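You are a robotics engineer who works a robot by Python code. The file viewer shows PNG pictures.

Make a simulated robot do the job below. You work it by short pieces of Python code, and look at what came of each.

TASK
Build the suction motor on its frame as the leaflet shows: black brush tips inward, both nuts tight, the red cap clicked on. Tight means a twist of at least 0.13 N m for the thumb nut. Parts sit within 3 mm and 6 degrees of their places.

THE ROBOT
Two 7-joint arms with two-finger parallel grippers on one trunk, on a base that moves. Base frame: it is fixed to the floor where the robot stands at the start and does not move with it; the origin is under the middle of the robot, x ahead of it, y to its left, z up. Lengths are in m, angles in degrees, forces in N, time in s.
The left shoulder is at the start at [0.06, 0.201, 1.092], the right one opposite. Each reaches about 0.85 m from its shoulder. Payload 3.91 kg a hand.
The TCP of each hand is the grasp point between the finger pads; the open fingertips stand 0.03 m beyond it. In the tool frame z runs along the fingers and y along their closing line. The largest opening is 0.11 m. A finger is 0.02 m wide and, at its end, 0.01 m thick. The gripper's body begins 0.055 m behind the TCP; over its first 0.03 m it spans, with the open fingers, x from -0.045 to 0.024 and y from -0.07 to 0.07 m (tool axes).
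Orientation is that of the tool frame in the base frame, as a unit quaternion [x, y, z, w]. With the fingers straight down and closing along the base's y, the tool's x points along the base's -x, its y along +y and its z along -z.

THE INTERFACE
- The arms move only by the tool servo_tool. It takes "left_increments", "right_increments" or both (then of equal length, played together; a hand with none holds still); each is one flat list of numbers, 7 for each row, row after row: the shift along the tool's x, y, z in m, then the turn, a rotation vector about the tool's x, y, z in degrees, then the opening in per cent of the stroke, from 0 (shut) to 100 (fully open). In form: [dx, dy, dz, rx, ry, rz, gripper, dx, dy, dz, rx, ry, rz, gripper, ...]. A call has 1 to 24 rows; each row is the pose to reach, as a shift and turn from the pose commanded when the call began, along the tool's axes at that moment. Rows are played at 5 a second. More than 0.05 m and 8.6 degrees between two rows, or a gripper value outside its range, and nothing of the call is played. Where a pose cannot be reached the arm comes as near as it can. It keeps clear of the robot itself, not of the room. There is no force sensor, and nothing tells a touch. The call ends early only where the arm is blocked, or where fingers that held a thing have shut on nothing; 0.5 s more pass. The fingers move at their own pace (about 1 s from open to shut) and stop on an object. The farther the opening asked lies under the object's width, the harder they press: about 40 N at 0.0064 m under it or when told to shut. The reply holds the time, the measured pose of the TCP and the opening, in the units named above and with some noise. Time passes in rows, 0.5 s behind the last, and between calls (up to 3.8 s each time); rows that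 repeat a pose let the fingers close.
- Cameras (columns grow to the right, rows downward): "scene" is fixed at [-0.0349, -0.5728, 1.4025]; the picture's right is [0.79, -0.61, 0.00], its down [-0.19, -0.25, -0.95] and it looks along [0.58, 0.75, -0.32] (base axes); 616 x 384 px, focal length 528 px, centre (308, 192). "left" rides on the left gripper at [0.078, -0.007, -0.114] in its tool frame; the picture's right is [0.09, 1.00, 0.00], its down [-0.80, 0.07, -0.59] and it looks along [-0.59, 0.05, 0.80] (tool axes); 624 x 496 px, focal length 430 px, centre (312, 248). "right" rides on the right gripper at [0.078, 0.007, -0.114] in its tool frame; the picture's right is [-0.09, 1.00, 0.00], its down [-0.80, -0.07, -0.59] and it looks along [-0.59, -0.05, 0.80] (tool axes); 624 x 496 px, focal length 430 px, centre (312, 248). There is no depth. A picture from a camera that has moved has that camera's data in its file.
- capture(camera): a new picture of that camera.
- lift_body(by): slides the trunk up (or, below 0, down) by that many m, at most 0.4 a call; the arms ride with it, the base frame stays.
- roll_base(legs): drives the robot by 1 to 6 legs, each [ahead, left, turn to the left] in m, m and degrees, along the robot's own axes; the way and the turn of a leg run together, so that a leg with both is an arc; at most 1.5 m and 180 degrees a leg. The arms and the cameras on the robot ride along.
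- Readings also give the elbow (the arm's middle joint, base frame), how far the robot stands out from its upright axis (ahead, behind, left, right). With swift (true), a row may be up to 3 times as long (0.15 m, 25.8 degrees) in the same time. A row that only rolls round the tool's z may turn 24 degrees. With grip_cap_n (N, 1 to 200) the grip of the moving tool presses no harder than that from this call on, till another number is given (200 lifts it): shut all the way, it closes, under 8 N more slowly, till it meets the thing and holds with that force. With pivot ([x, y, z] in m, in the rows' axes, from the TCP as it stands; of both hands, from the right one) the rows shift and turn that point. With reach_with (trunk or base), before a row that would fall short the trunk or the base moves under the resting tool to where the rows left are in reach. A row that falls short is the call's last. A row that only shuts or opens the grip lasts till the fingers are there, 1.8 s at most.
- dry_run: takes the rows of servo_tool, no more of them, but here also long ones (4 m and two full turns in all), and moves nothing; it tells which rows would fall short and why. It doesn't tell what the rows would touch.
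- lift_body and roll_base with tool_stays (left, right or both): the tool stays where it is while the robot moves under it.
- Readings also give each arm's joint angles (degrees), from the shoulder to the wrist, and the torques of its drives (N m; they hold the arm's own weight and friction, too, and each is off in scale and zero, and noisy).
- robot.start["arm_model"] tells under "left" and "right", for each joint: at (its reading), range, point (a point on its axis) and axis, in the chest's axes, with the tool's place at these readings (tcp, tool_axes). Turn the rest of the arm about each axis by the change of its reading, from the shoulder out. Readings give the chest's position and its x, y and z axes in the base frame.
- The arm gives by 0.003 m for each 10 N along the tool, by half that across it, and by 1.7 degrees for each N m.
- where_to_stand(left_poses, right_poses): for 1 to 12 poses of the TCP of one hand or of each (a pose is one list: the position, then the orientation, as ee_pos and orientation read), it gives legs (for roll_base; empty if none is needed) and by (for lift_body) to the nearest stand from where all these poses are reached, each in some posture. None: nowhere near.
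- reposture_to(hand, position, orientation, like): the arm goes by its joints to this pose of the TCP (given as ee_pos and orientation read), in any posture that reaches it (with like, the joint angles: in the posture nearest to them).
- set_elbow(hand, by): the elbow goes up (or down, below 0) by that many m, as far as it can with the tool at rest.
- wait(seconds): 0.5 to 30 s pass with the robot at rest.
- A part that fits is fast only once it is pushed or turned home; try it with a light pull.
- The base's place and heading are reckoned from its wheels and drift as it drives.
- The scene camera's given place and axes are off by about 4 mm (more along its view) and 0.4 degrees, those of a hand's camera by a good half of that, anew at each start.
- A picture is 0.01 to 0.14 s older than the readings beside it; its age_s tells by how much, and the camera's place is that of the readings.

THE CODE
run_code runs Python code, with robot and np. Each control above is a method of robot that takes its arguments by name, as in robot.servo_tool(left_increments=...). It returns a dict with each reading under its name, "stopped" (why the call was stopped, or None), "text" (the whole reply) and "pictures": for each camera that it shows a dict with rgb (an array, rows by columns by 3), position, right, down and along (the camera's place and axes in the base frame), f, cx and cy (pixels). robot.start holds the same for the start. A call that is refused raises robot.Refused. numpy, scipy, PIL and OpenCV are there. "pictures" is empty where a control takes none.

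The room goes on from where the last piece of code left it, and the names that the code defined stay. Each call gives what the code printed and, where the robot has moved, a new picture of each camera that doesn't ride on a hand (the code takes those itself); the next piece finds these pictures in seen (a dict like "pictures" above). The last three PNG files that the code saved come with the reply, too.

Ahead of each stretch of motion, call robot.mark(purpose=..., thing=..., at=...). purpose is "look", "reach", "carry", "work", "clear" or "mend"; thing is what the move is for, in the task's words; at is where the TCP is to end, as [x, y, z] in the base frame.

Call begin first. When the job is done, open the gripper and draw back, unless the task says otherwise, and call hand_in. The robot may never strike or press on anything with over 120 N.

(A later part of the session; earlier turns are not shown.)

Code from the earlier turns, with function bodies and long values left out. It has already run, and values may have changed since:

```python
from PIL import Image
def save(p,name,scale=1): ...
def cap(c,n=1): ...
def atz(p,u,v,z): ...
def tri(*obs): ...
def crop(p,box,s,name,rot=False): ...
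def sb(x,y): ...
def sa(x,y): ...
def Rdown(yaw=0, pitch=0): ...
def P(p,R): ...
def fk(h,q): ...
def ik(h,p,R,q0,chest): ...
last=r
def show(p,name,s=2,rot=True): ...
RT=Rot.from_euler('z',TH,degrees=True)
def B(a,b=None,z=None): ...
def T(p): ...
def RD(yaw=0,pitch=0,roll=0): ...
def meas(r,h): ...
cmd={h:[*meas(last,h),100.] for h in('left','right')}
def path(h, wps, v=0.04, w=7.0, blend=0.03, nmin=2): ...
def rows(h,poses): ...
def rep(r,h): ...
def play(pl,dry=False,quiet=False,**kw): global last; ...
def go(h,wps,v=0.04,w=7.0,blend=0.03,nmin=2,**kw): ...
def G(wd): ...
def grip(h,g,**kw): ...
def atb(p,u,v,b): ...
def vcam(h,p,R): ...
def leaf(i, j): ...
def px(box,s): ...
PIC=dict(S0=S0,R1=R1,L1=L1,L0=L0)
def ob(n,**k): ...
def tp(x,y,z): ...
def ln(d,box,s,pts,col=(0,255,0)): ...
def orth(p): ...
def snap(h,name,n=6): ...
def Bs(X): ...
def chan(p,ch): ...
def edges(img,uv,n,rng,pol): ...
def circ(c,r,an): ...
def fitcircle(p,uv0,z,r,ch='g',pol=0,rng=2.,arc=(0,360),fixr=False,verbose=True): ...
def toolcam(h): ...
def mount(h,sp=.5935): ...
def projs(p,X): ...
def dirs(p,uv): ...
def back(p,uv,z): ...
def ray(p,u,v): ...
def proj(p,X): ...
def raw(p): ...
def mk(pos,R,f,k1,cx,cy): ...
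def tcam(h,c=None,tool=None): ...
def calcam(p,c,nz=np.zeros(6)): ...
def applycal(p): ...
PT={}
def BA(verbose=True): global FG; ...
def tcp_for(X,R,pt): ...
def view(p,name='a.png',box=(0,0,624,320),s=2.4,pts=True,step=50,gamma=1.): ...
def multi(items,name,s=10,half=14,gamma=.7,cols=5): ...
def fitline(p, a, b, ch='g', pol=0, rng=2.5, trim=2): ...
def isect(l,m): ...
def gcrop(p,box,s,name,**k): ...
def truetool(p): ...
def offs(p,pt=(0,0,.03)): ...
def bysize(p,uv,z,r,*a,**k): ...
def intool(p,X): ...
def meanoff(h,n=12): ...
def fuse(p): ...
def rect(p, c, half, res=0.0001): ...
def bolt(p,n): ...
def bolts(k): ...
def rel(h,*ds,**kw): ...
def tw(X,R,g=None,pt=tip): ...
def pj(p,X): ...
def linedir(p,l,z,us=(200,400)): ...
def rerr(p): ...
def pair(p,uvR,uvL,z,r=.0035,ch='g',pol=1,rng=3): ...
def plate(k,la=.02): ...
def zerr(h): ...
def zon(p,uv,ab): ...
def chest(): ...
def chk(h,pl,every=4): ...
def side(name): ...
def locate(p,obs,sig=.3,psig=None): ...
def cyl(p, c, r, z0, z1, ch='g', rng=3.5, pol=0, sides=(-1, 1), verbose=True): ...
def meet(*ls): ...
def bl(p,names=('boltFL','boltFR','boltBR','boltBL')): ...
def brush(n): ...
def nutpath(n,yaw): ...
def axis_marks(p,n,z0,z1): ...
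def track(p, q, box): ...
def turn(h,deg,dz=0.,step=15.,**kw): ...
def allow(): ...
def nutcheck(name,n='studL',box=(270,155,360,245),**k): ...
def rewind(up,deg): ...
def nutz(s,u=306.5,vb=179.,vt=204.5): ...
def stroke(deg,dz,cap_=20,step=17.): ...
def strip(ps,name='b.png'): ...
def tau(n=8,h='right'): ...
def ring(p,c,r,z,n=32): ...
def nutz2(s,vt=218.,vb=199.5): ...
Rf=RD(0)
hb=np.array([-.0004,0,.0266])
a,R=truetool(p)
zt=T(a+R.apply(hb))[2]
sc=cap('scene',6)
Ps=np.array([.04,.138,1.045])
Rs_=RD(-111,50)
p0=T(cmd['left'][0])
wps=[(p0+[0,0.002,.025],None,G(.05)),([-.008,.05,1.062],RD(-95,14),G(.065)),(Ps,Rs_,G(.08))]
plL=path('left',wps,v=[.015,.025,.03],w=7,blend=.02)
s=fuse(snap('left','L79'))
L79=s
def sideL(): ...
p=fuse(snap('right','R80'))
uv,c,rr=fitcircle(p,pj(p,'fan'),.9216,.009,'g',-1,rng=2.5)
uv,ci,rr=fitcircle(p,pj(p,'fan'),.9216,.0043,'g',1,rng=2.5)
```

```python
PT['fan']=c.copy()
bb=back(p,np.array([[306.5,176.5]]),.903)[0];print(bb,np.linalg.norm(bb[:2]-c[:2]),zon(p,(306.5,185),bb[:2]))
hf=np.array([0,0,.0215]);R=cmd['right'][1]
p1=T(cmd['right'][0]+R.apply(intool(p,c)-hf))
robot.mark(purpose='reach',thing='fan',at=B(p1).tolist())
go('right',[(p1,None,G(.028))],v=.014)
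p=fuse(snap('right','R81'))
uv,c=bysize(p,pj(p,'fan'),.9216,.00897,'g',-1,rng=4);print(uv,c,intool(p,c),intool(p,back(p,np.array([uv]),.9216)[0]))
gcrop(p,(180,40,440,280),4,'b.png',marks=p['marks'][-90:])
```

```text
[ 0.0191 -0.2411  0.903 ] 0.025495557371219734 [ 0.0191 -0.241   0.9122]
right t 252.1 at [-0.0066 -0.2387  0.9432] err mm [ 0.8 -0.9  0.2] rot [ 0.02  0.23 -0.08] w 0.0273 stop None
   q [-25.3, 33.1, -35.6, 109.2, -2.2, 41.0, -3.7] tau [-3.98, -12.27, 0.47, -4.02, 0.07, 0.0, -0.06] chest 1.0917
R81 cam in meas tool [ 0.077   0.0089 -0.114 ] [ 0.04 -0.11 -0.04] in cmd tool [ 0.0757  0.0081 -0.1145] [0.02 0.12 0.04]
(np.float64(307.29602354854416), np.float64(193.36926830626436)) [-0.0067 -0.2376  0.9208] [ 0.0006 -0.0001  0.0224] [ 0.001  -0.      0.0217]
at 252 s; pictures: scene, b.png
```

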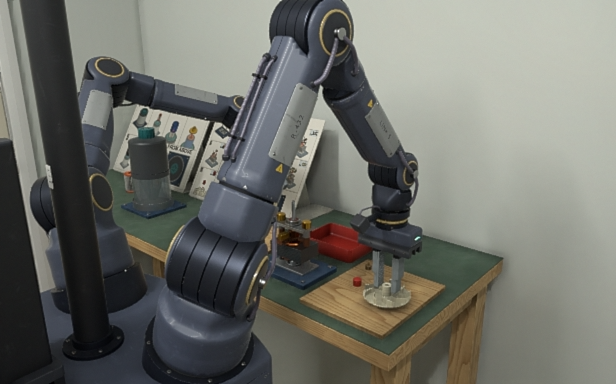

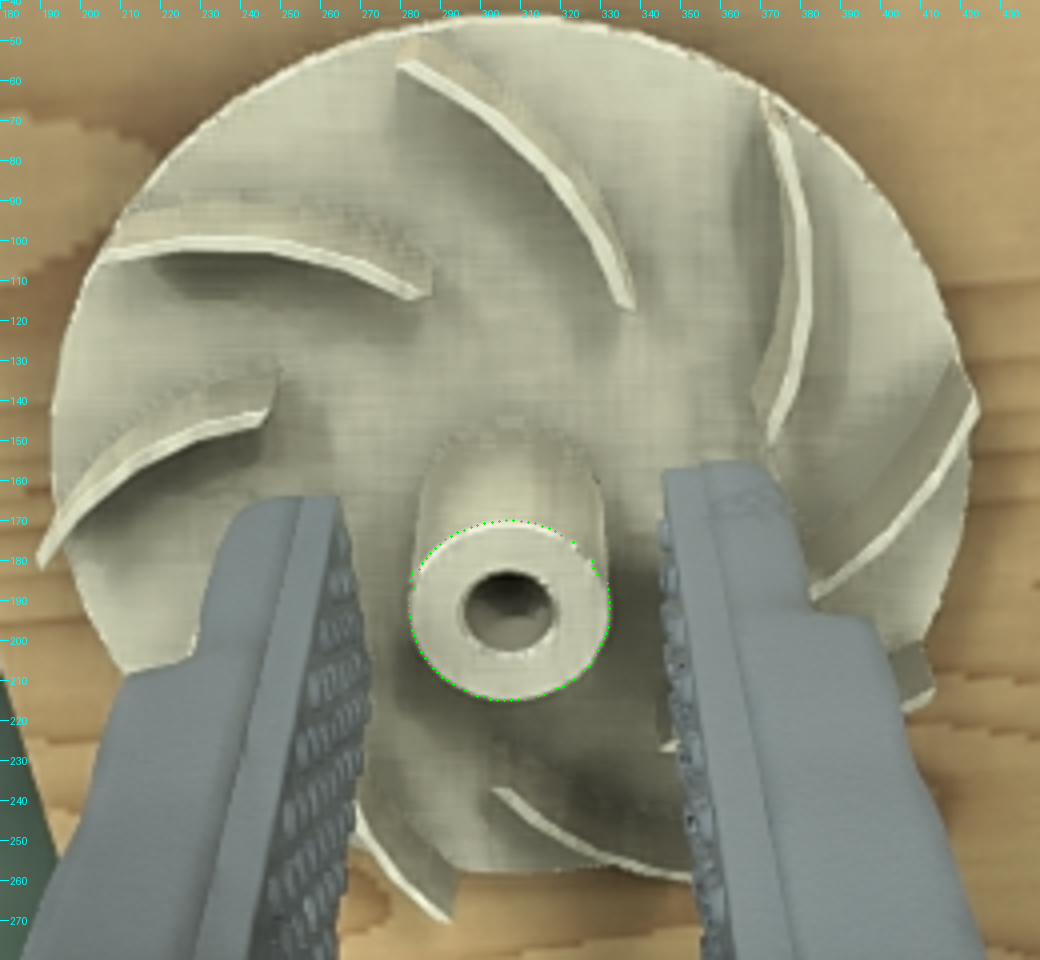

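```python
grip('right',0,grip_cap_n=20)
assert .015<last['right_width']<.019
hf=np.array([.0007,0,.022]);X=PT['shaft']-np.array([.0008,.0003,.0003])+[0,0,.0326]
p0=T(cmd['right'][0])
robot.mark(purpose='carry',thing='fan',at=B(tcp_for(np.r_[X[:2],1.0316],Rf,hf)).tolist())
wps=[(p0+[0,0,.05],None,None),tw([-.01,-.17,1.075],Rf,pt=hf),tw(X+[0,-.002,.024],Rf,pt=hf),tw(X+[0,0,.004],Rf,pt=hf)]
pl=path('right',wps,v=[.016,.03,.032,.008],blend=.03);chk('right',pl,2)
play({'right':pl})
p=fuse(snap('right','R82'));s=sideL();PIC['S82']=s;print(offs(p,hf),rerr(p))
view(p,'a.png',pts=False)
gcrop(s,(220,170,380,300),7,'b.png',marks=axis_marks(s,'shaft',1.0,1.08))
```

```text
right t 253.2 at [-0.0066 -0.2385  0.9432] err mm [ 0.7 -0.7  0.2] rot [ 0.13  0.1  -0.08] w 0.0171 stop None
   q [-25.1, 33.0, -35.5, 109.2, -2.1, 40.9, -3.9] tau [-4.42, -11.91, 0.27, -4.29, 0.09, 0.12, -0.03] chest 1.0917
0 [-0.0073 -0.2378  0.951 ] [-26.  32. -36. 109.  -3.  42.  -3.] 0.0 [-0.22 -0.23  1.39]
2 [-0.0074 -0.2358  0.9858] [-30.  28. -38. 108.  -5.  48.  -1.] 0.0 [-0.24 -0.23  1.4 ]
4 [-0.008  -0.2161  1.0263] [-36.  24. -38. 105.  -6.  55.   4.] 0.0 [-0.26 -0.23  1.41]
6 [-0.0089 -0.1835  1.076 ] [-42.  21. -38. 101.  -8.  64.  10.] 0.0 [-0.29 -0.23  1.42]
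8 [-0.0107 -0.1338  1.102 ] [-48.  23. -36.  97.  -7.  69.  17.] 0.0 [-0.29 -0.22  1.42]
10 [-0.0131 -0.0712  1.1108] [-53.  27. -33.  93.  -4.  71.  24.] 0.0 [-0.28 -0.19  1.42]
12 [-0.0151 -0.0187  1.116 ] [-56.  32. -31.  88.  -2.  73.  29.] 0.0 [-0.28 -0.16  1.41]
14 [-0.0155 -0.0082  1.1032] [-56.  34. -30.  89.  -1.  71.  29.] 0.0 [-0.27 -0.15  1.41]
15 [-0.0155 -0.0078  1.0993] [-56.  34. -30.  89.  -1.  70.  29.] 0.0 [-0.27 -0.15  1.41]
right t 256.7 at [-0.0155 -0.0079  1.0993] err mm [-0.  -0.1  0. ] rot [ 0.14  0.22 -0.08] w 0.0171 stop None
   q [-55.8, 33.7, -30.3, 89.3, -1.2, 70.5, 29.0] tau [-3.71, -13.0, 0.15, -5.89, 0.01, 0.01, -0.01] chest 1.0923
R82 cam in meas tool [ 0.0773  0.0084 -0.1136] [-0.03 -0.12 -0.04] in cmd tool [ 0.0769  0.0082 -0.1139] [-0.17  0.1   0.03]
[0.0007 0.0007 0.0001] [ 0.1676  0.1147 -0.0784]
at 257 s; pictures: scene, a.png, b.png
```

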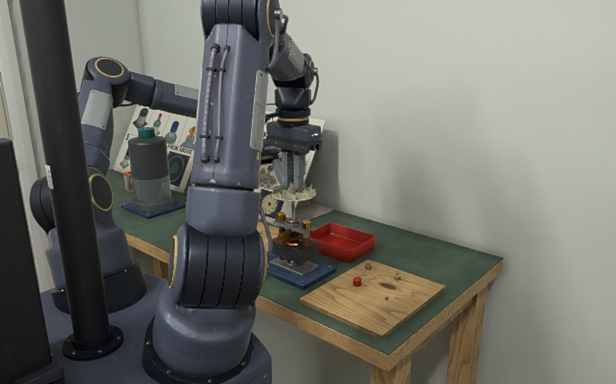

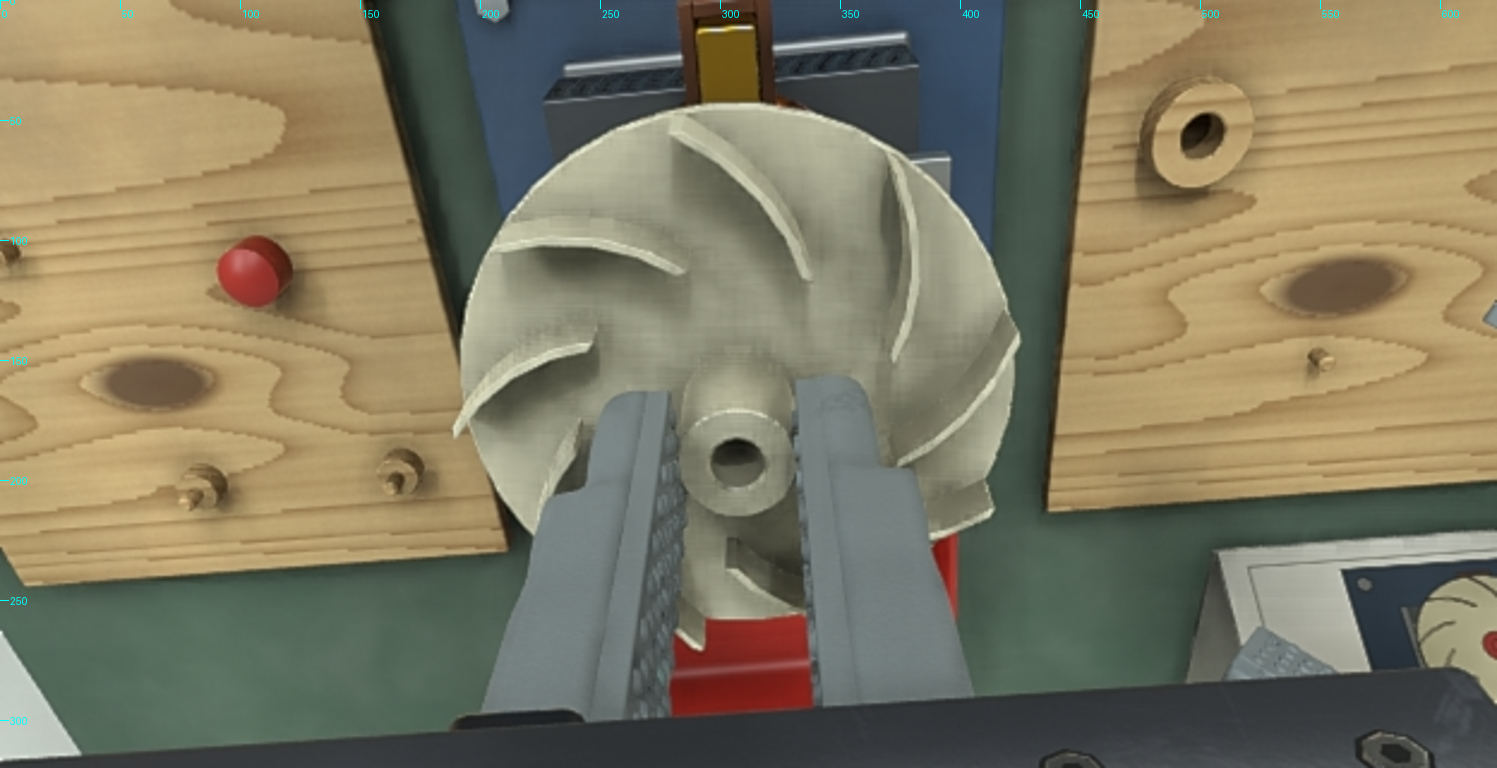

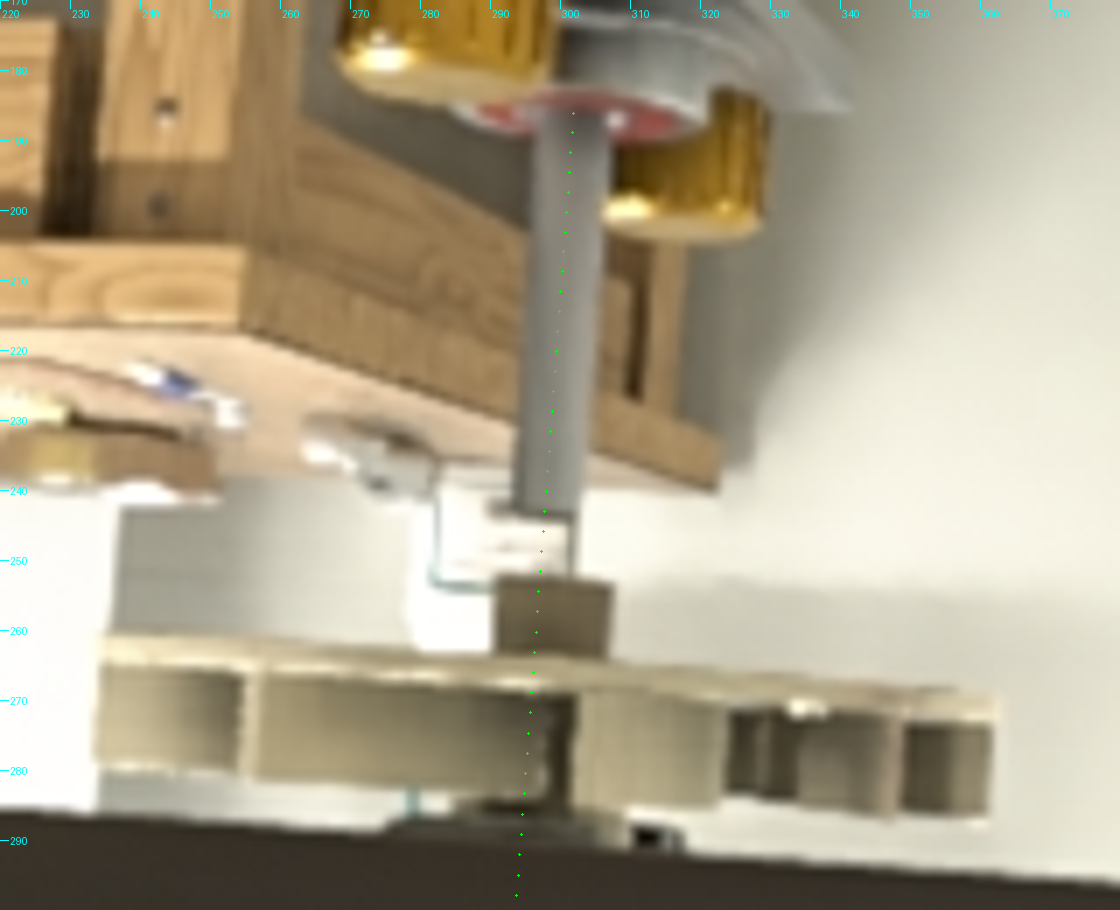

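```python
s=PIC['S82'];s['marks']=[]
cyl(s,PT['shaft'],.004,1.033,1.0385,rng=2.5);cyl(s,PT['shaft'],.004,1.006,1.02,ch='yel',rng=2.5)
cyl(s,PT['shaft'],.006,1.0485,1.053,rng=3.5,pol=1)
p=PIC['R82'];p['marks']=[]
a,R=truetool(p);zt=T(a+R.apply(hf))[2]
uv,ci,rr=fitcircle(p,(307.3,193.3),zt,.004,'g',1,rng=2);print(intool(p,ci))
uv,cd,rr=fitcircle(p,pj(p,np.r_[ci[:2],zt-.0206]),zt-.0206,.045,'g',0,rng=2.5,arc=(95,265));print(intool(p,cd))
for n in['plFR','plFL','boltFR','cap']: print(n,pj(p,n))
o=Image.new('RGB',(1440,1000));o.paste(gcrop(p,(190,0,430,80),6,None,marks=[pj(p,n) for n in['plFR','plFL','boltFR']]),(0,0))
sc=cap('scene',10);o.paste(gcrop(sc,(268,180,320,232),10,None),(0,480));o.paste(gcrop(s,(275,225,327,277),10,None,marks=s['marks']),(520,480));o.save('a.png')
print(RT.as_euler('xyz',degrees=True))
```

```text
cyl z 1.036 shift mm [-0.  0.] d 7.17
cyl z 1.013 shift mm [ 0.23 -0.08] d 7.65
cyl z 1.051 shift mm [ 1.4 -0.5] d 11.80
circle [-0.0158 -0.0071  1.0774] d 8.06 mad 0.039 uv [307.42 193.01]
[ 0.001 -0.     0.022]
circle [-0.0159 -0.0071  1.0568] d 89.42 mad 0.063 uv [307.64 167.05]
[ 0.0011 -0.0001  0.0426]
plFR [232.3825  29.5469]
plFL [376.315   15.8859]
boltFR [202.7486   2.598 ]
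cap [101.6736 117.6723]
[ 0.   0.  11.1]
at 257 s; pictures: a.png
```

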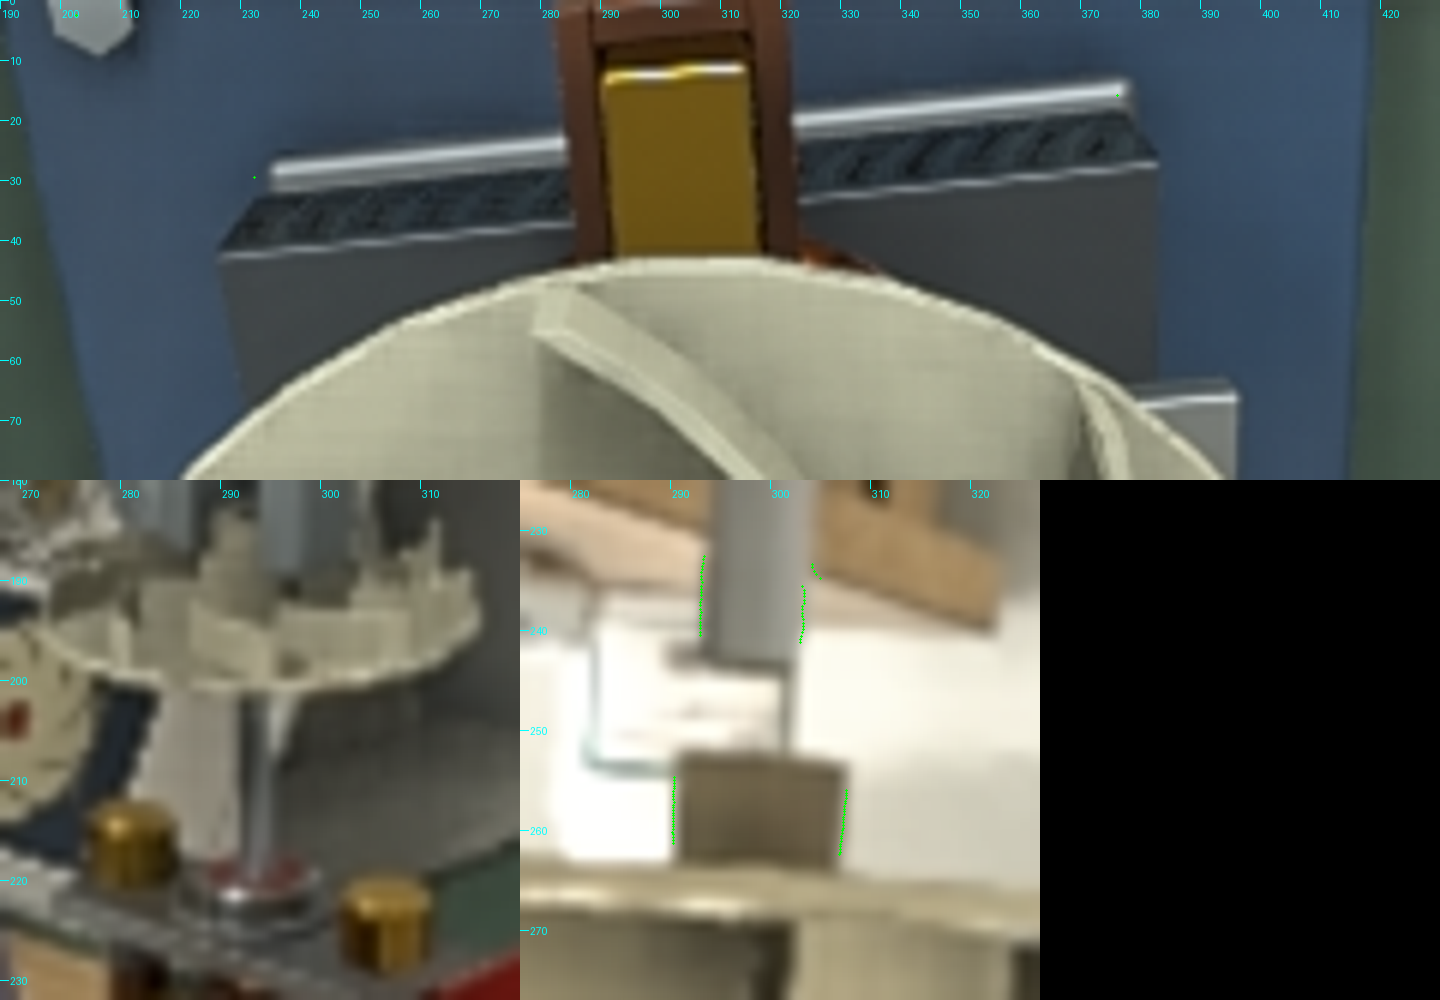

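```python
print('plate corner',back(p,np.array([[396.2,66.]]),.989),'expected -0.0332 0.0364')
for z in(.947,.9494):
    X=back(p,np.array([[226.3,42.6],[383,27.3]]),z);print('stator',X.mean(0),X[1]-X[0])
X=back(p,np.array([[235.2,28.6],[378,14.9]]),.8974);print('frame plate',X.mean(0),X[1]-X[0],(PT['plFR']+PT['plFL'])/2)
X=back(p,np.array([[290.3,13.],[314.3,11.]]),.977);print('brush',X.mean(0),X[1]-X[0])
uv,cc,rr=fitcircle(p,(103,116),.9023,.009,'red',-1,rng=3,arc=(200,380))
uv,cc,rr=fitcircle(p,(501,56),.9,.015,'g',0,rng=3);print(PT['rotTop'])
q=PIC['R63'];print('R63 plate corners',back(q,np.array([[102.2,87.8],[346.8,131.8]]),.989))
```

```text
plate corner [[-0.0335  0.0379  0.989 ]] expected -0.0332 0.0364
stator [-0.0441 -0.007   0.947 ] [0.     0.0882 0.    ]
stator [-0.0445 -0.0069  0.9494] [0.     0.0874 0.    ]
frame plate [-0.0433 -0.0062  0.8974] [0.0003 0.0938 0.    ] [-0.0428 -0.0077  0.8973]
brush [-0.0593 -0.0059  0.977 ] [0.0002 0.0116 0.    ]
circle [ 0.0039 -0.1586  0.9023] d 17.84 mad 0.003 uv [103.52 115.92]
circle [-0.0108  0.124   0.9   ] d 27.94 mad 0.070 uv [501.37  56.77]
[-0.0103  0.1219  1.0325]
R63 plate corners [[-0.0327  0.0369  0.989 ]
 [ 0.0018 -0.0502  0.989 ]]
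at 257 s; pictures: none, as the robot has not moved
```

```python
def fancheck(name,zb):
    p=snap('right',name);p['contact']=True;fuse(p);s=sideL();PIC['S'+name[1:]]=s;s['marks']=[]
    print('side shift',track(PIC['S82'],s,(265,150,335,205)))
    cyl(s,PT['shaft'],.004,1.006,1.02,ch='yel',rng=2.5)
    if zb: cyl(s,PT['shaft'],.006,zb+.002,zb+.0065,rng=3.5,pol=1)
    a,R=truetool(p);zt=T(a+R.apply(hf))[2]
    uv,ci,rr=fitcircle(p,(307.3,193.3),zt,.004,'g',1,rng=2);print(intool(p,ci))
    uv,cd,rr=fitcircle(p,pj(p,np.r_[ci[:2],zt-.0206]),zt-.0206,.045,'g',0,rng=2.5,arc=(95,265));print(intool(p,cd))
    o=Image.new('RGB',(1500,780));o.paste(gcrop(s,(220,140,380,296),5,None,marks=axis_marks(s,'shaft',1.0,1.08)),(0,0));o.paste(gcrop(p,(180,0,440,290),2.69,None),(800,0));o.save('a.png')
    return p,s
rel('right',[-.0012,.0008,-.004],v=.004)
p,s=fancheck('R83',1.0427)
print(bl(p,['boltFR']),pj(p,'boltFR'),track(PIC['R82'],p,(225,24,285,45)))
gcrop(p,(190,0,430,80),6,'b.png',marks=[pj(p,n) for n in['plFR','plFL','boltFR']]+[pj(p,[-.0330,.0366,.989])])
```

```text
right t 257.8 at [-0.0157 -0.0068  1.095 ] err mm [ 1.   0.2 -0.3] rot [ 0.13  0.1  -0.08] w 0.0171 stop None
   q [-55.9, 33.9, -30.2, 90.0, -1.1, 69.7, 29.2] tau [-3.49, -12.25, 0.28, -6.2, 0.09, 0.11, -0.03] chest 1.0923
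R83 cam in meas tool [ 0.0769  0.0073 -0.1149] [ 0.02 -0.07 -0.05] in cmd tool [ 0.0757  0.0074 -0.1148] [-0.1   0.04  0.03]
side shift [ 0.05 -0.02]
cyl z 1.013 shift mm [ 0.2  -0.07] d 7.72
cyl z 1.047 shift mm [-0.46  0.17] d 11.72
circle [-0.016  -0.0065  1.0735] d 8.06 mad 0.039 uv [307.43 193.01]
[ 0.001 -0.     0.022]
circle [-0.0161 -0.0065  1.0529] d 89.46 mad 0.057 uv [307.59 167.1 ]
[ 0.0011 -0.0001  0.0426]
{} [200.8404   3.498 ] [-3.72  4.17]
at 258 s; pictures: scene, a.png, b.png
```

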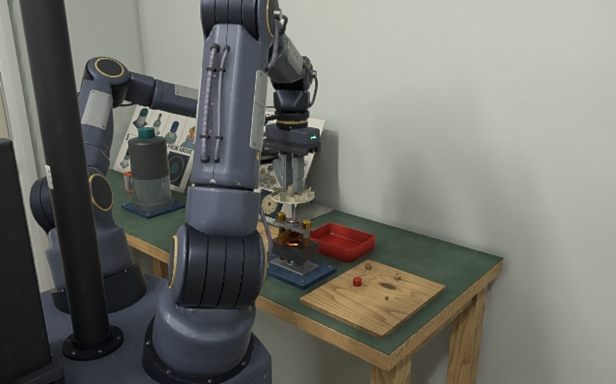

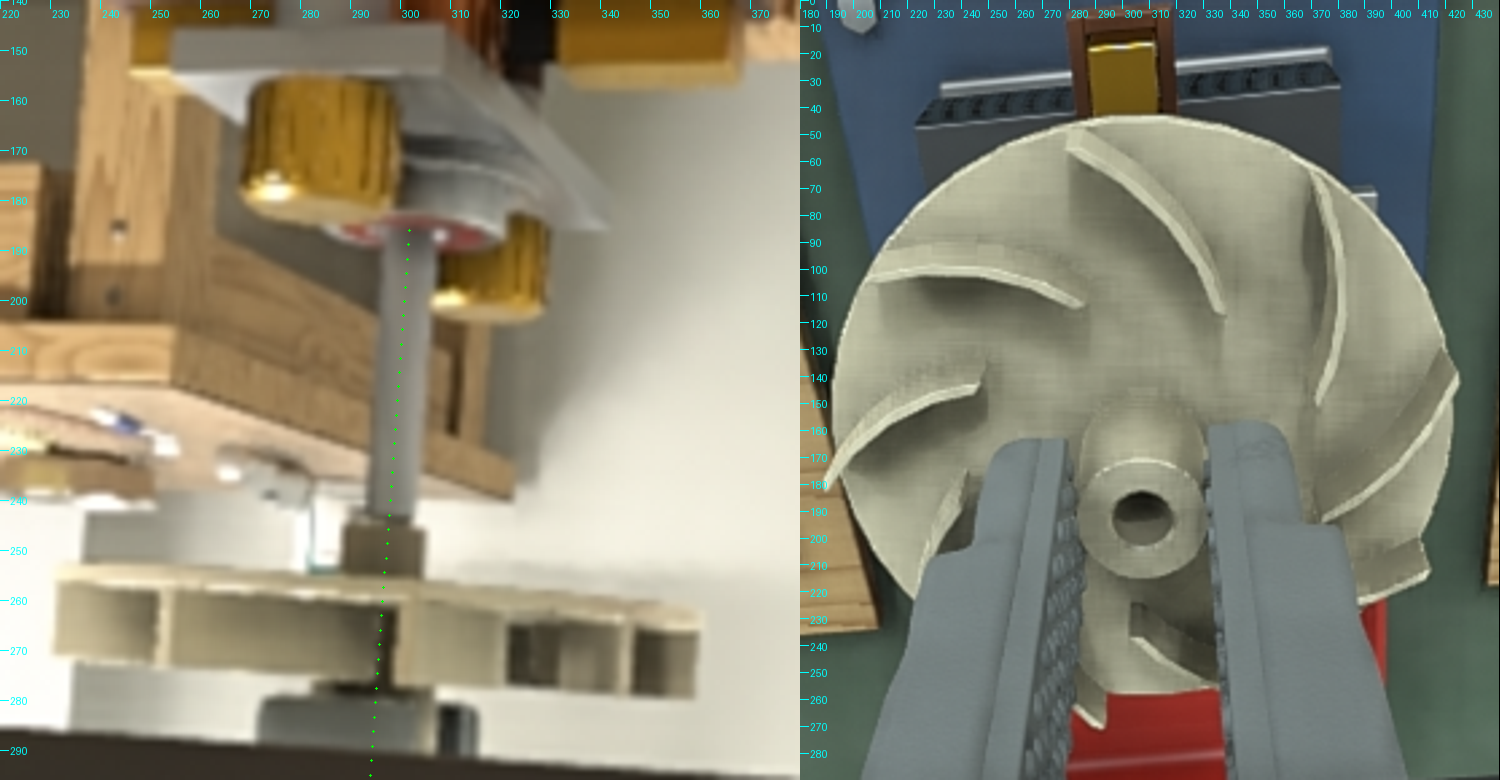

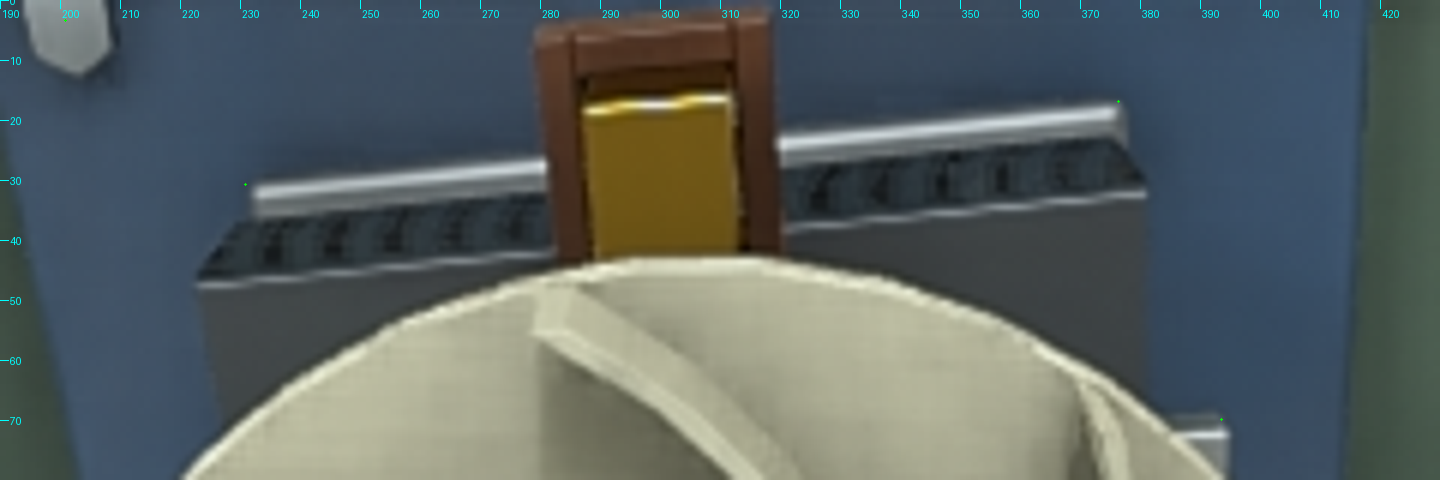

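```python
rel('right',[.0003,-.0002,-.010],v=.004)
p,s=fancheck('R84',1.0313)
```

```text
right t 258.9 at [-0.0169 -0.007   1.0846] err mm [-0.5  0.2 -0.7] rot [ 0.13  0.1  -0.08] w 0.0171 stop None
   q [-55.5, 34.4, -30.1, 91.1, -1.0, 68.1, 29.0] tau [-4.22, -13.59, -0.11, -5.71, -0.03, 0.01, 0.01] chest 1.0923
R84 cam in meas tool [ 0.0753  0.0075 -0.1157] [-0.02  0.01  0.01] in cmd tool [ 0.0755  0.0076 -0.1152] [-0.15  0.11  0.09]
side shift [-0.11  0.01]
cyl z 1.013 shift mm [ 0.2  -0.07] d 7.58
cyl z 1.036 shift mm [ 0.16 -0.06] d 11.65
circle [-0.0165 -0.0066  1.0635] d 8.05 mad 0.039 uv [307.43 193.05]
[ 0.001 -0.     0.022]
circle [-0.0166 -0.0066  1.0429] d 89.55 mad 0.059 uv [307.61 167.22]
[ 0.001  -0.0001  0.0426]
at 259 s; pictures: scene, a.png
```

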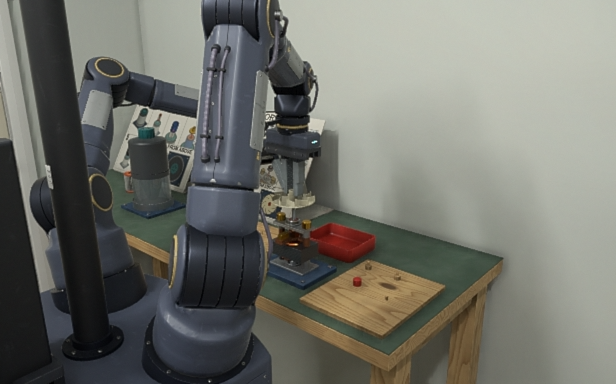

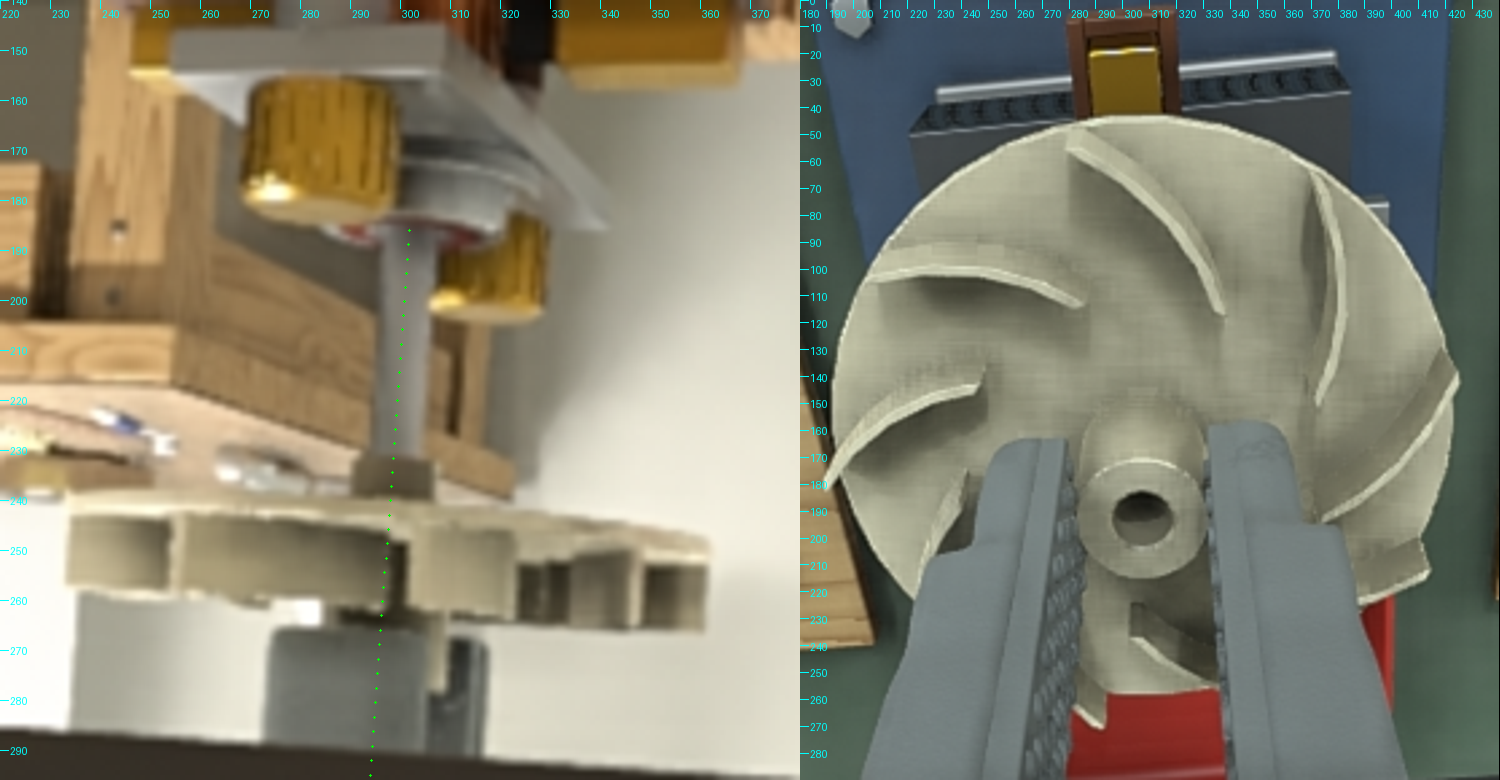

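```python
rel('right',[0,0,-.027],[0,0,-.035],v=[.011,.004])
p,s=fancheck('R85',None)
print(offs(p,hf))
gcrop(p,(260,140,360,240),8,'b.png')
```

```text
right t 260.6 at [-0.0138 -0.0073  1.0538] err mm [ 2.6 -0.1  3.5] rot [ 0.23 -0.02  0.04] w 0.0171 stop None
   q [-53.9, 36.8, -29.3, 93.9, -0.4, 62.5, 28.4] tau [-2.7, -9.17, 0.23, -3.79, 0.12, -0.05, -0.04] chest 1.0924
R85 cam in meas tool [ 0.0775  0.0077 -0.1128] [0.04 0.   0.06] in cmd tool [ 0.0749  0.0071 -0.1163] [-0.19 -0.02  0.03]
side shift [ 0.99 -0.53]
cyl z 1.013 shift mm [ 0.16 -0.06] d 8.21
circle [-0.0143 -0.0069  1.0312] d 9.14 mad 0.039 uv [307.3  193.52]
[ 0.0008 -0.0001  0.022 ]
circle [-0.0146 -0.0068  1.0106] d 89.44 mad 0.062 uv [307.65 167.01]
[ 0.0011 -0.      0.0426]
[0.0029 0.0003 0.0029]
at 261 s; pictures: scene, a.png, b.png
```

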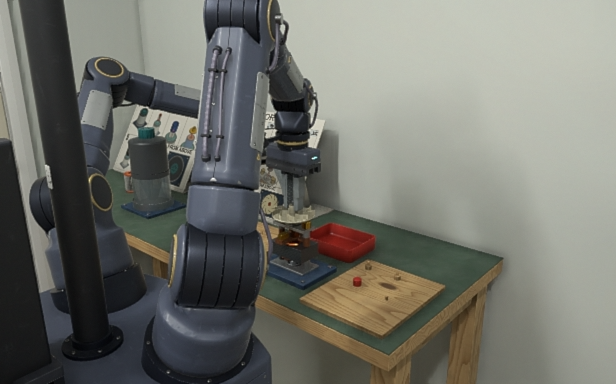

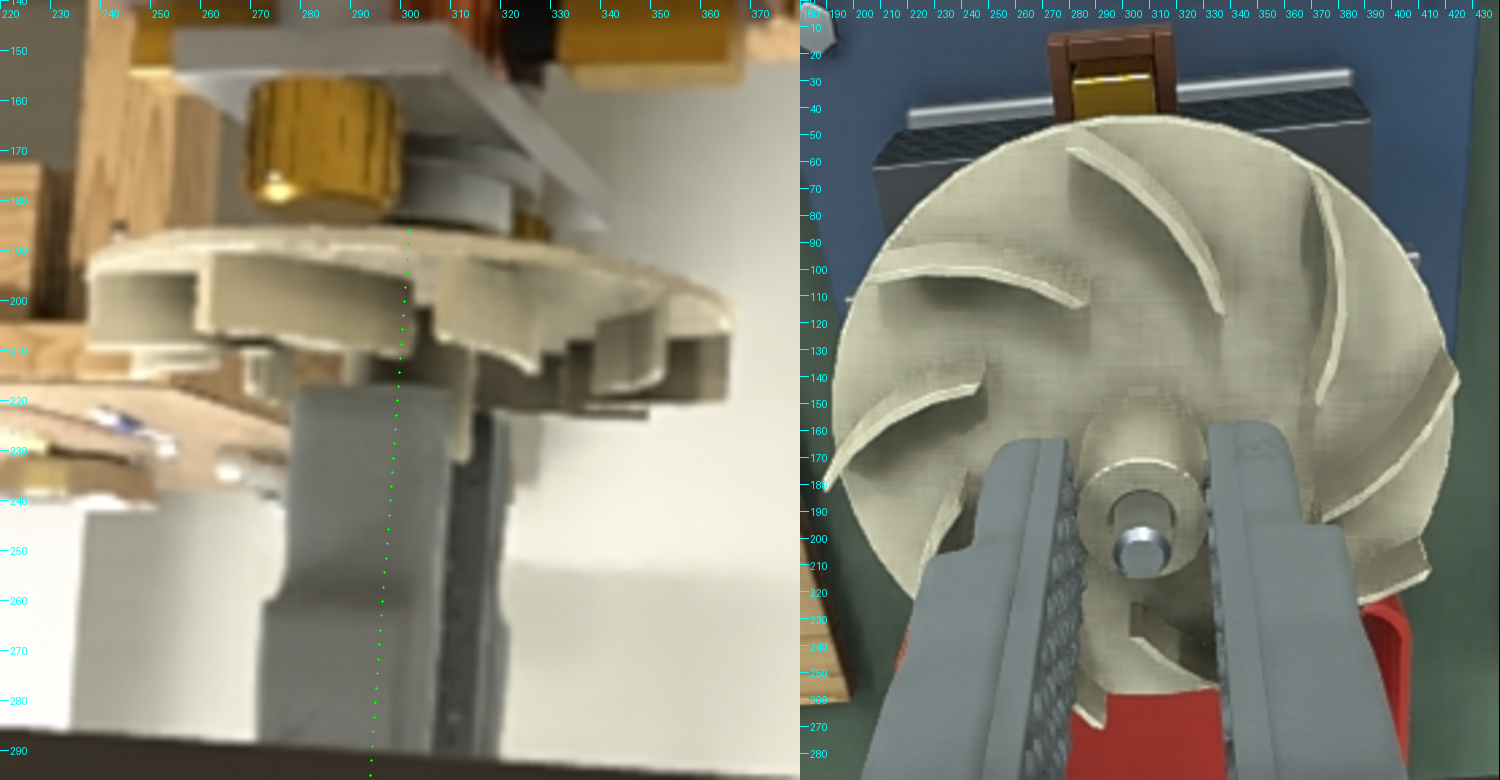

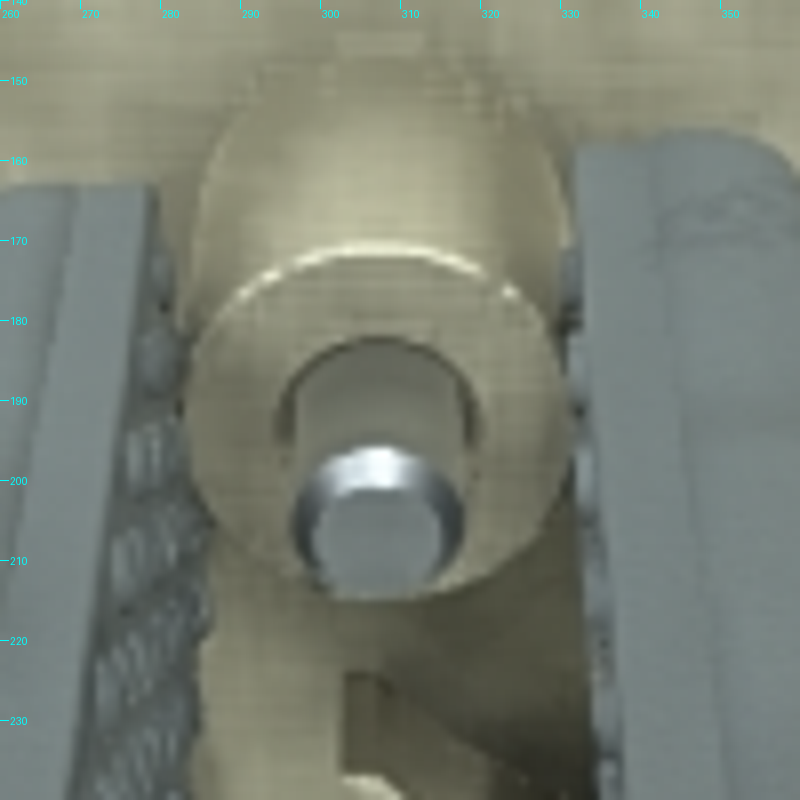

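```python
pp,R,g=cmd['right'];pp=pp+[0,0,.0025]
robot.mark(purpose='clear',thing='fan',at=(pp+[0,0,.04]).tolist())
play({'right':[(pp,R,0),(pp,R,G(.028))]})
p0=T(cmd['right'][0]);hc=np.array([0,0,.0212]);Xc=PT['cap']-np.array([.0011,0,.0003])
robot.mark(purpose='reach',thing='red cap',at=B(tcp_for(Xc,Rf,hc)).tolist())
wps=[(p0+[0,0,.042],None,G(.03)),tw([-.005,-.11,1.06],Rf,G(.032)),tw(Xc+[0,0,.10],Rf,G(.032),pt=hc),tw(Xc+[0,0,.024],Rf,G(.032),pt=hc)]
pl=path('right',wps,v=[.015,.035,.035,.022],blend=.018);chk('right',pl,1)
```

```text
right t 261.2 at [-0.0136 -0.007   1.0532] err mm [2.8 0.2 0.4] rot [0.24 0.09 0.04] w 0.0281 stop None
   q [-53.9, 36.7, -29.3, 94.1, -0.4, 62.5, 28.4] tau [-4.09, -13.49, -0.18, -5.33, 0.01, -0.01, 0.0] chest 1.0922
0 [-0.0164 -0.0072  1.0601] [-54.  36. -30.  94.  -1.  64.  29.] 0.0 [-0.26 -0.14  1.4 ]
1 [-0.0164 -0.0072  1.0746] [-55.  35. -30.  92.  -1.  66.  29.] 0.0 [-0.27 -0.15  1.41]
2 [-0.0159 -0.0113  1.0897] [-55.  34. -30.  91.  -2.  68.  29.] 0.0 [-0.27 -0.15  1.41]
3 [-0.0141 -0.0277  1.0938] [-54.  32. -31.  92.  -2.  69.  27.] 0.0 [-0.27 -0.16  1.41]
4 [-0.0104 -0.0613  1.0923] [-52.  29. -32.  94.  -4.  68.  24.] 0.0 [-0.27 -0.18  1.41]
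5 [-0.0067 -0.0949  1.0906] [-49.  27. -33.  96.  -5.  67.  20.] 0.0 [-0.28 -0.19  1.42]
6 [-0.003  -0.1212  1.0751] [-46.  26. -34.  98.  -5.  65.  17.] 0.0 [-0.27 -0.2   1.41]
7 [ 0.0006 -0.1415  1.0483] [-43.  28. -35. 101.  -5.  60.  13.] 0.0 [-0.26 -0.2   1.41]
8 [ 0.0034 -0.157   1.0243] [-39.  29. -35. 103.  -5.  56.  11.] 0.0 [-0.25 -0.2   1.41]
9 [ 0.004  -0.1605  1.0005] [-37.  31. -34. 104.  -4.  51.   9.] 0.0 [-0.24 -0.2   1.4 ]
10 [ 0.004  -0.1605  0.9792] [-36.  34. -33. 105.  -3.  48.   9.] 0.0 [-0.22 -0.19  1.39]
11 [ 0.004  -0.1605  0.9579] [-34.  36. -32. 106.  -2.  44.   8.] 0.0 [-0.21 -0.19  1.39]
12 [ 0.004  -0.1605  0.9472] [-33.  37. -32. 107.  -2.  42.   7.] 0.0 [-0.2  -0.19  1.38]
at 261 s; pictures: scene
```

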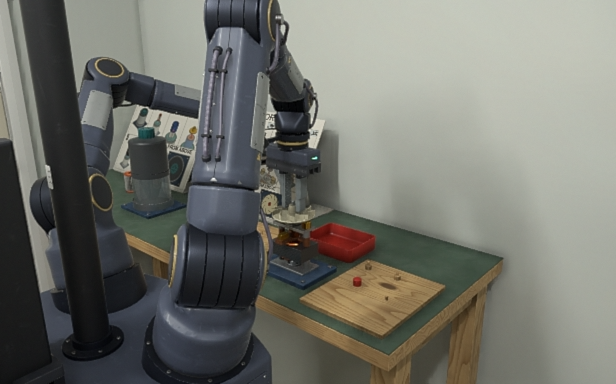

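```python
play({'right':pl})
p=fuse(snap('right','R86'));s=sideL();PIC['S86']=s
uv,c,rr=fitcircle(p,pj(p,'cap'),.9023,.009,'red',-1,rng=4,arc=(-85,85));print(intool(p,c),offs(p))
uv,cb,rr=fitcircle(p,pj(p,np.r_[c[:2],.8895]),.8895,.009,'red',-1,rng=4,arc=(95,265));print(intool(p,cb))
o=Image.new('RGB',(1560,780));o.paste(gcrop(s,(220,120,380,276),5,None,marks=[pj(s,'shaft')]+ring(s,PT['shaft'],.009,1.031,12)),(0,0));o.paste(gcrop(p,(255,110,365,222),6.9,None,marks=p['marks']),(800,0));o.save('a.png')
view(p,'b.png',pts=False)
```

```text
right t 264.3 at [ 0.0039 -0.1614  0.9478] err mm [-0.1 -0.9  0.6] rot [0.13 0.1  0.04] w 0.031 stop None
   q [-32.8, 37.3, -31.8, 106.7, -1.7, 42.6, 7.4] tau [-5.01, -14.06, -0.06, -4.15, -0.01, 0.06, -0.01] chest 1.0926
R86 cam in meas tool [ 0.0762  0.0083 -0.1137] [-0.01 -0.07  0.11] in cmd tool [ 0.076   0.0071 -0.1145] [-0.13  0.03  0.07]
circle [ 0.0057 -0.1602  0.9023] d 17.90 mad 0.042 uv [308.38 168.07]
[-0.0007  0.0001  0.0453] [0.0011 0.0002 0.0004]
circle [ 0.0056 -0.1602  0.8895] d 17.79 mad 0.042 uv [308.39 154.54]
[-0.0006  0.      0.0581]
at 264 s; pictures: scene, a.png, b.png
```

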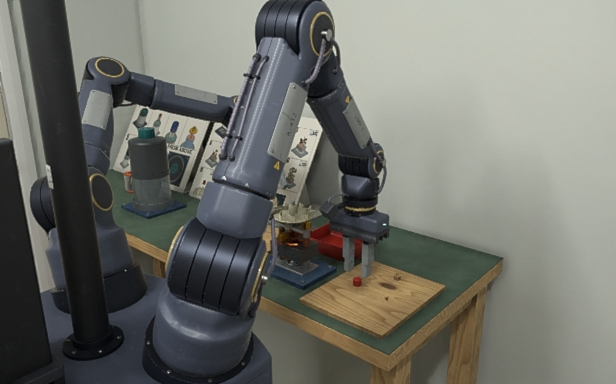

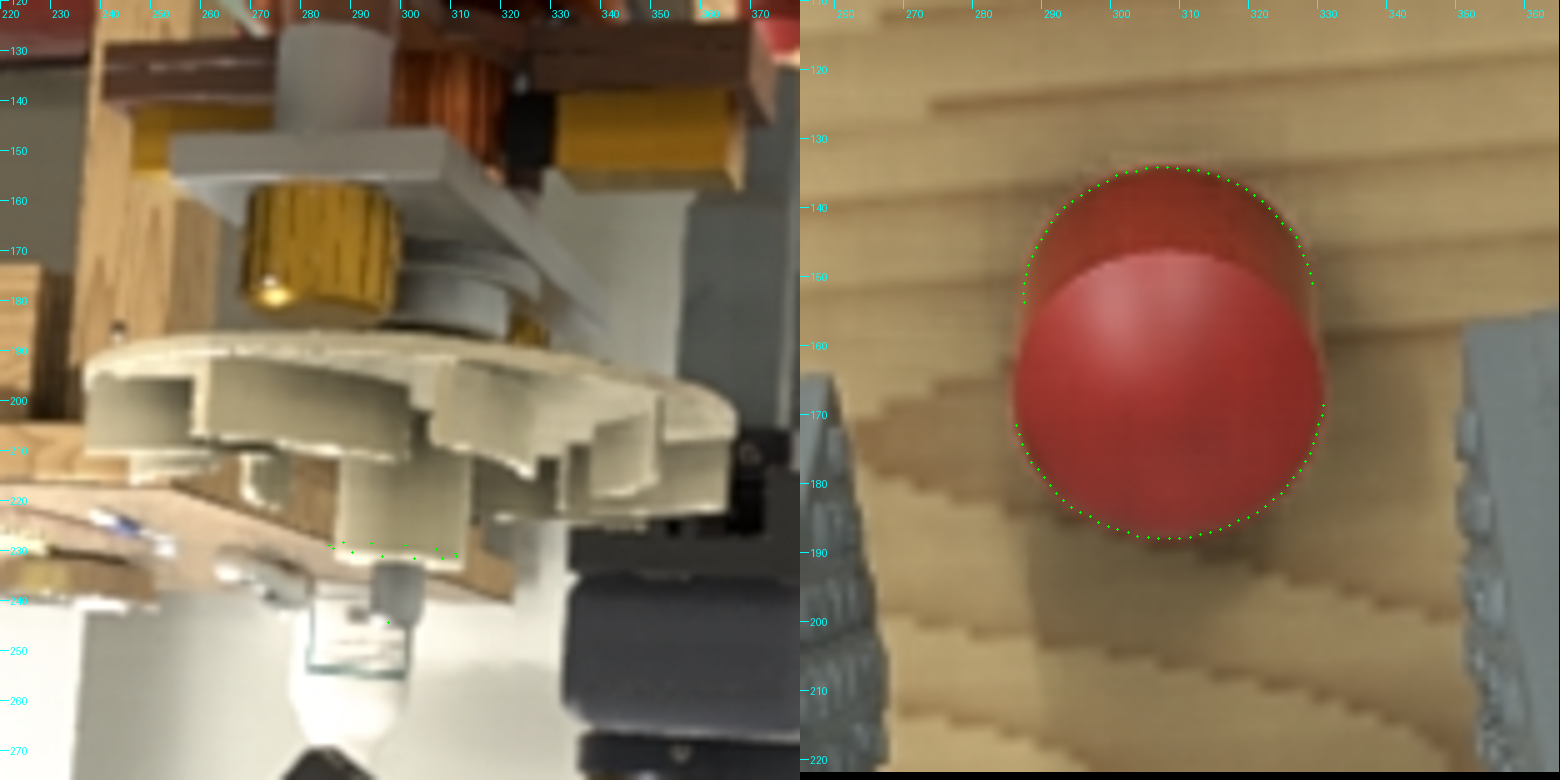

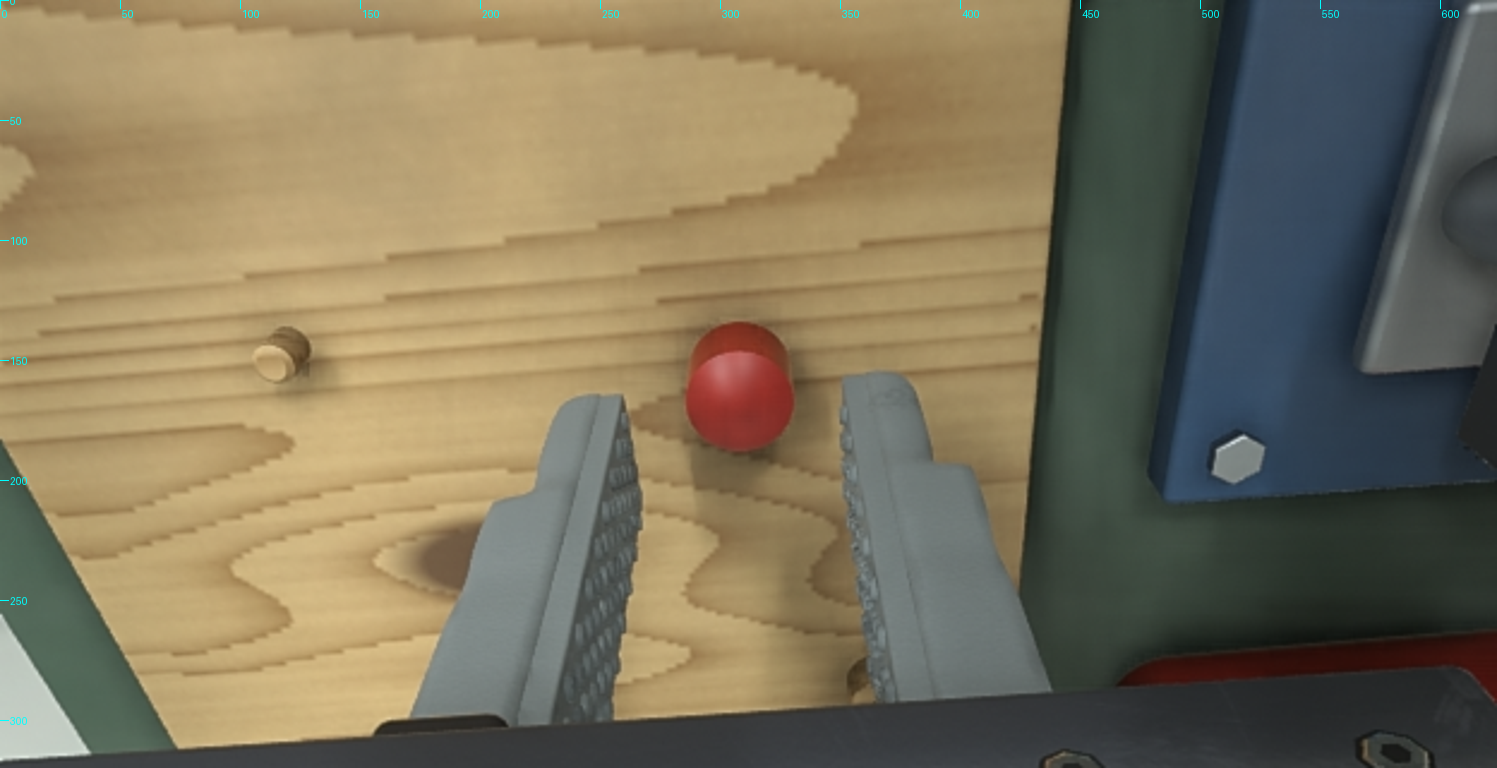

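```python
PT['cap']=c.copy()
R=cmd['right'][1];p1=T(cmd['right'][0]+R.apply([-.0003,0,.0241]))
pl=path('right',[(p1,None,G(.028))],v=.012);pl.append((pl[-1][0],pl[-1][1],0))
play({'right':pl},grip_cap_n=30)
p=snap('right','R87');p['contact']=True;fuse(p)
def capfit(p,ht=.0212):
    a,R=truetool(p);X=T(a+R.apply([0,0,ht]));zt=X[2]
    uv,c,rr=fitcircle(p,pj(p,X),zt,.009,'red',-1,rng=5,arc=(-70,70));t=intool(p,c)
    uv,cb,rr=fitcircle(p,pj(p,c-[0,0,.0128]),zt-.0128,.009,'red',-1,rng=3,arc=(105,255));print('in tool',t,intool(p,cb));return c,cb
capfit(p);print(offs(p))
gcrop(p,(255,130,365,240),7,'a.png',marks=p['marks'])
```

```text
right t 266.6 at [ 0.0045 -0.1594  0.9245] err mm [0.2 1.  1.4] rot [-0.1   0.13  0.04] w 0.0166 stop None
   q [-31.0, 40.4, -30.8, 107.3, -1.0, 38.7, 7.0] tau [-4.22, -13.97, 0.34, -4.33, 0.1, 0.1, -0.06] chest 1.0926
R87 cam in meas tool [ 0.0767  0.0071 -0.1124] [-0.05 -0.05  0.08] in cmd tool [ 0.0762  0.0083 -0.114 ] [0.05 0.08 0.04]
circle [ 0.0054 -0.1594  0.9026] d 17.75 mad 0.048 uv [307.58 197.1 ]
circle [ 0.0051 -0.1595  0.8898] d 17.47 mad 0.034 uv [307.56 179.5 ]
in tool [-0.0002 -0.0001  0.0212] [ 0.0001 -0.0001  0.034 ]
[0.0009 0.0011 0.0007]
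at 267 s; pictures: scene, a.png
```

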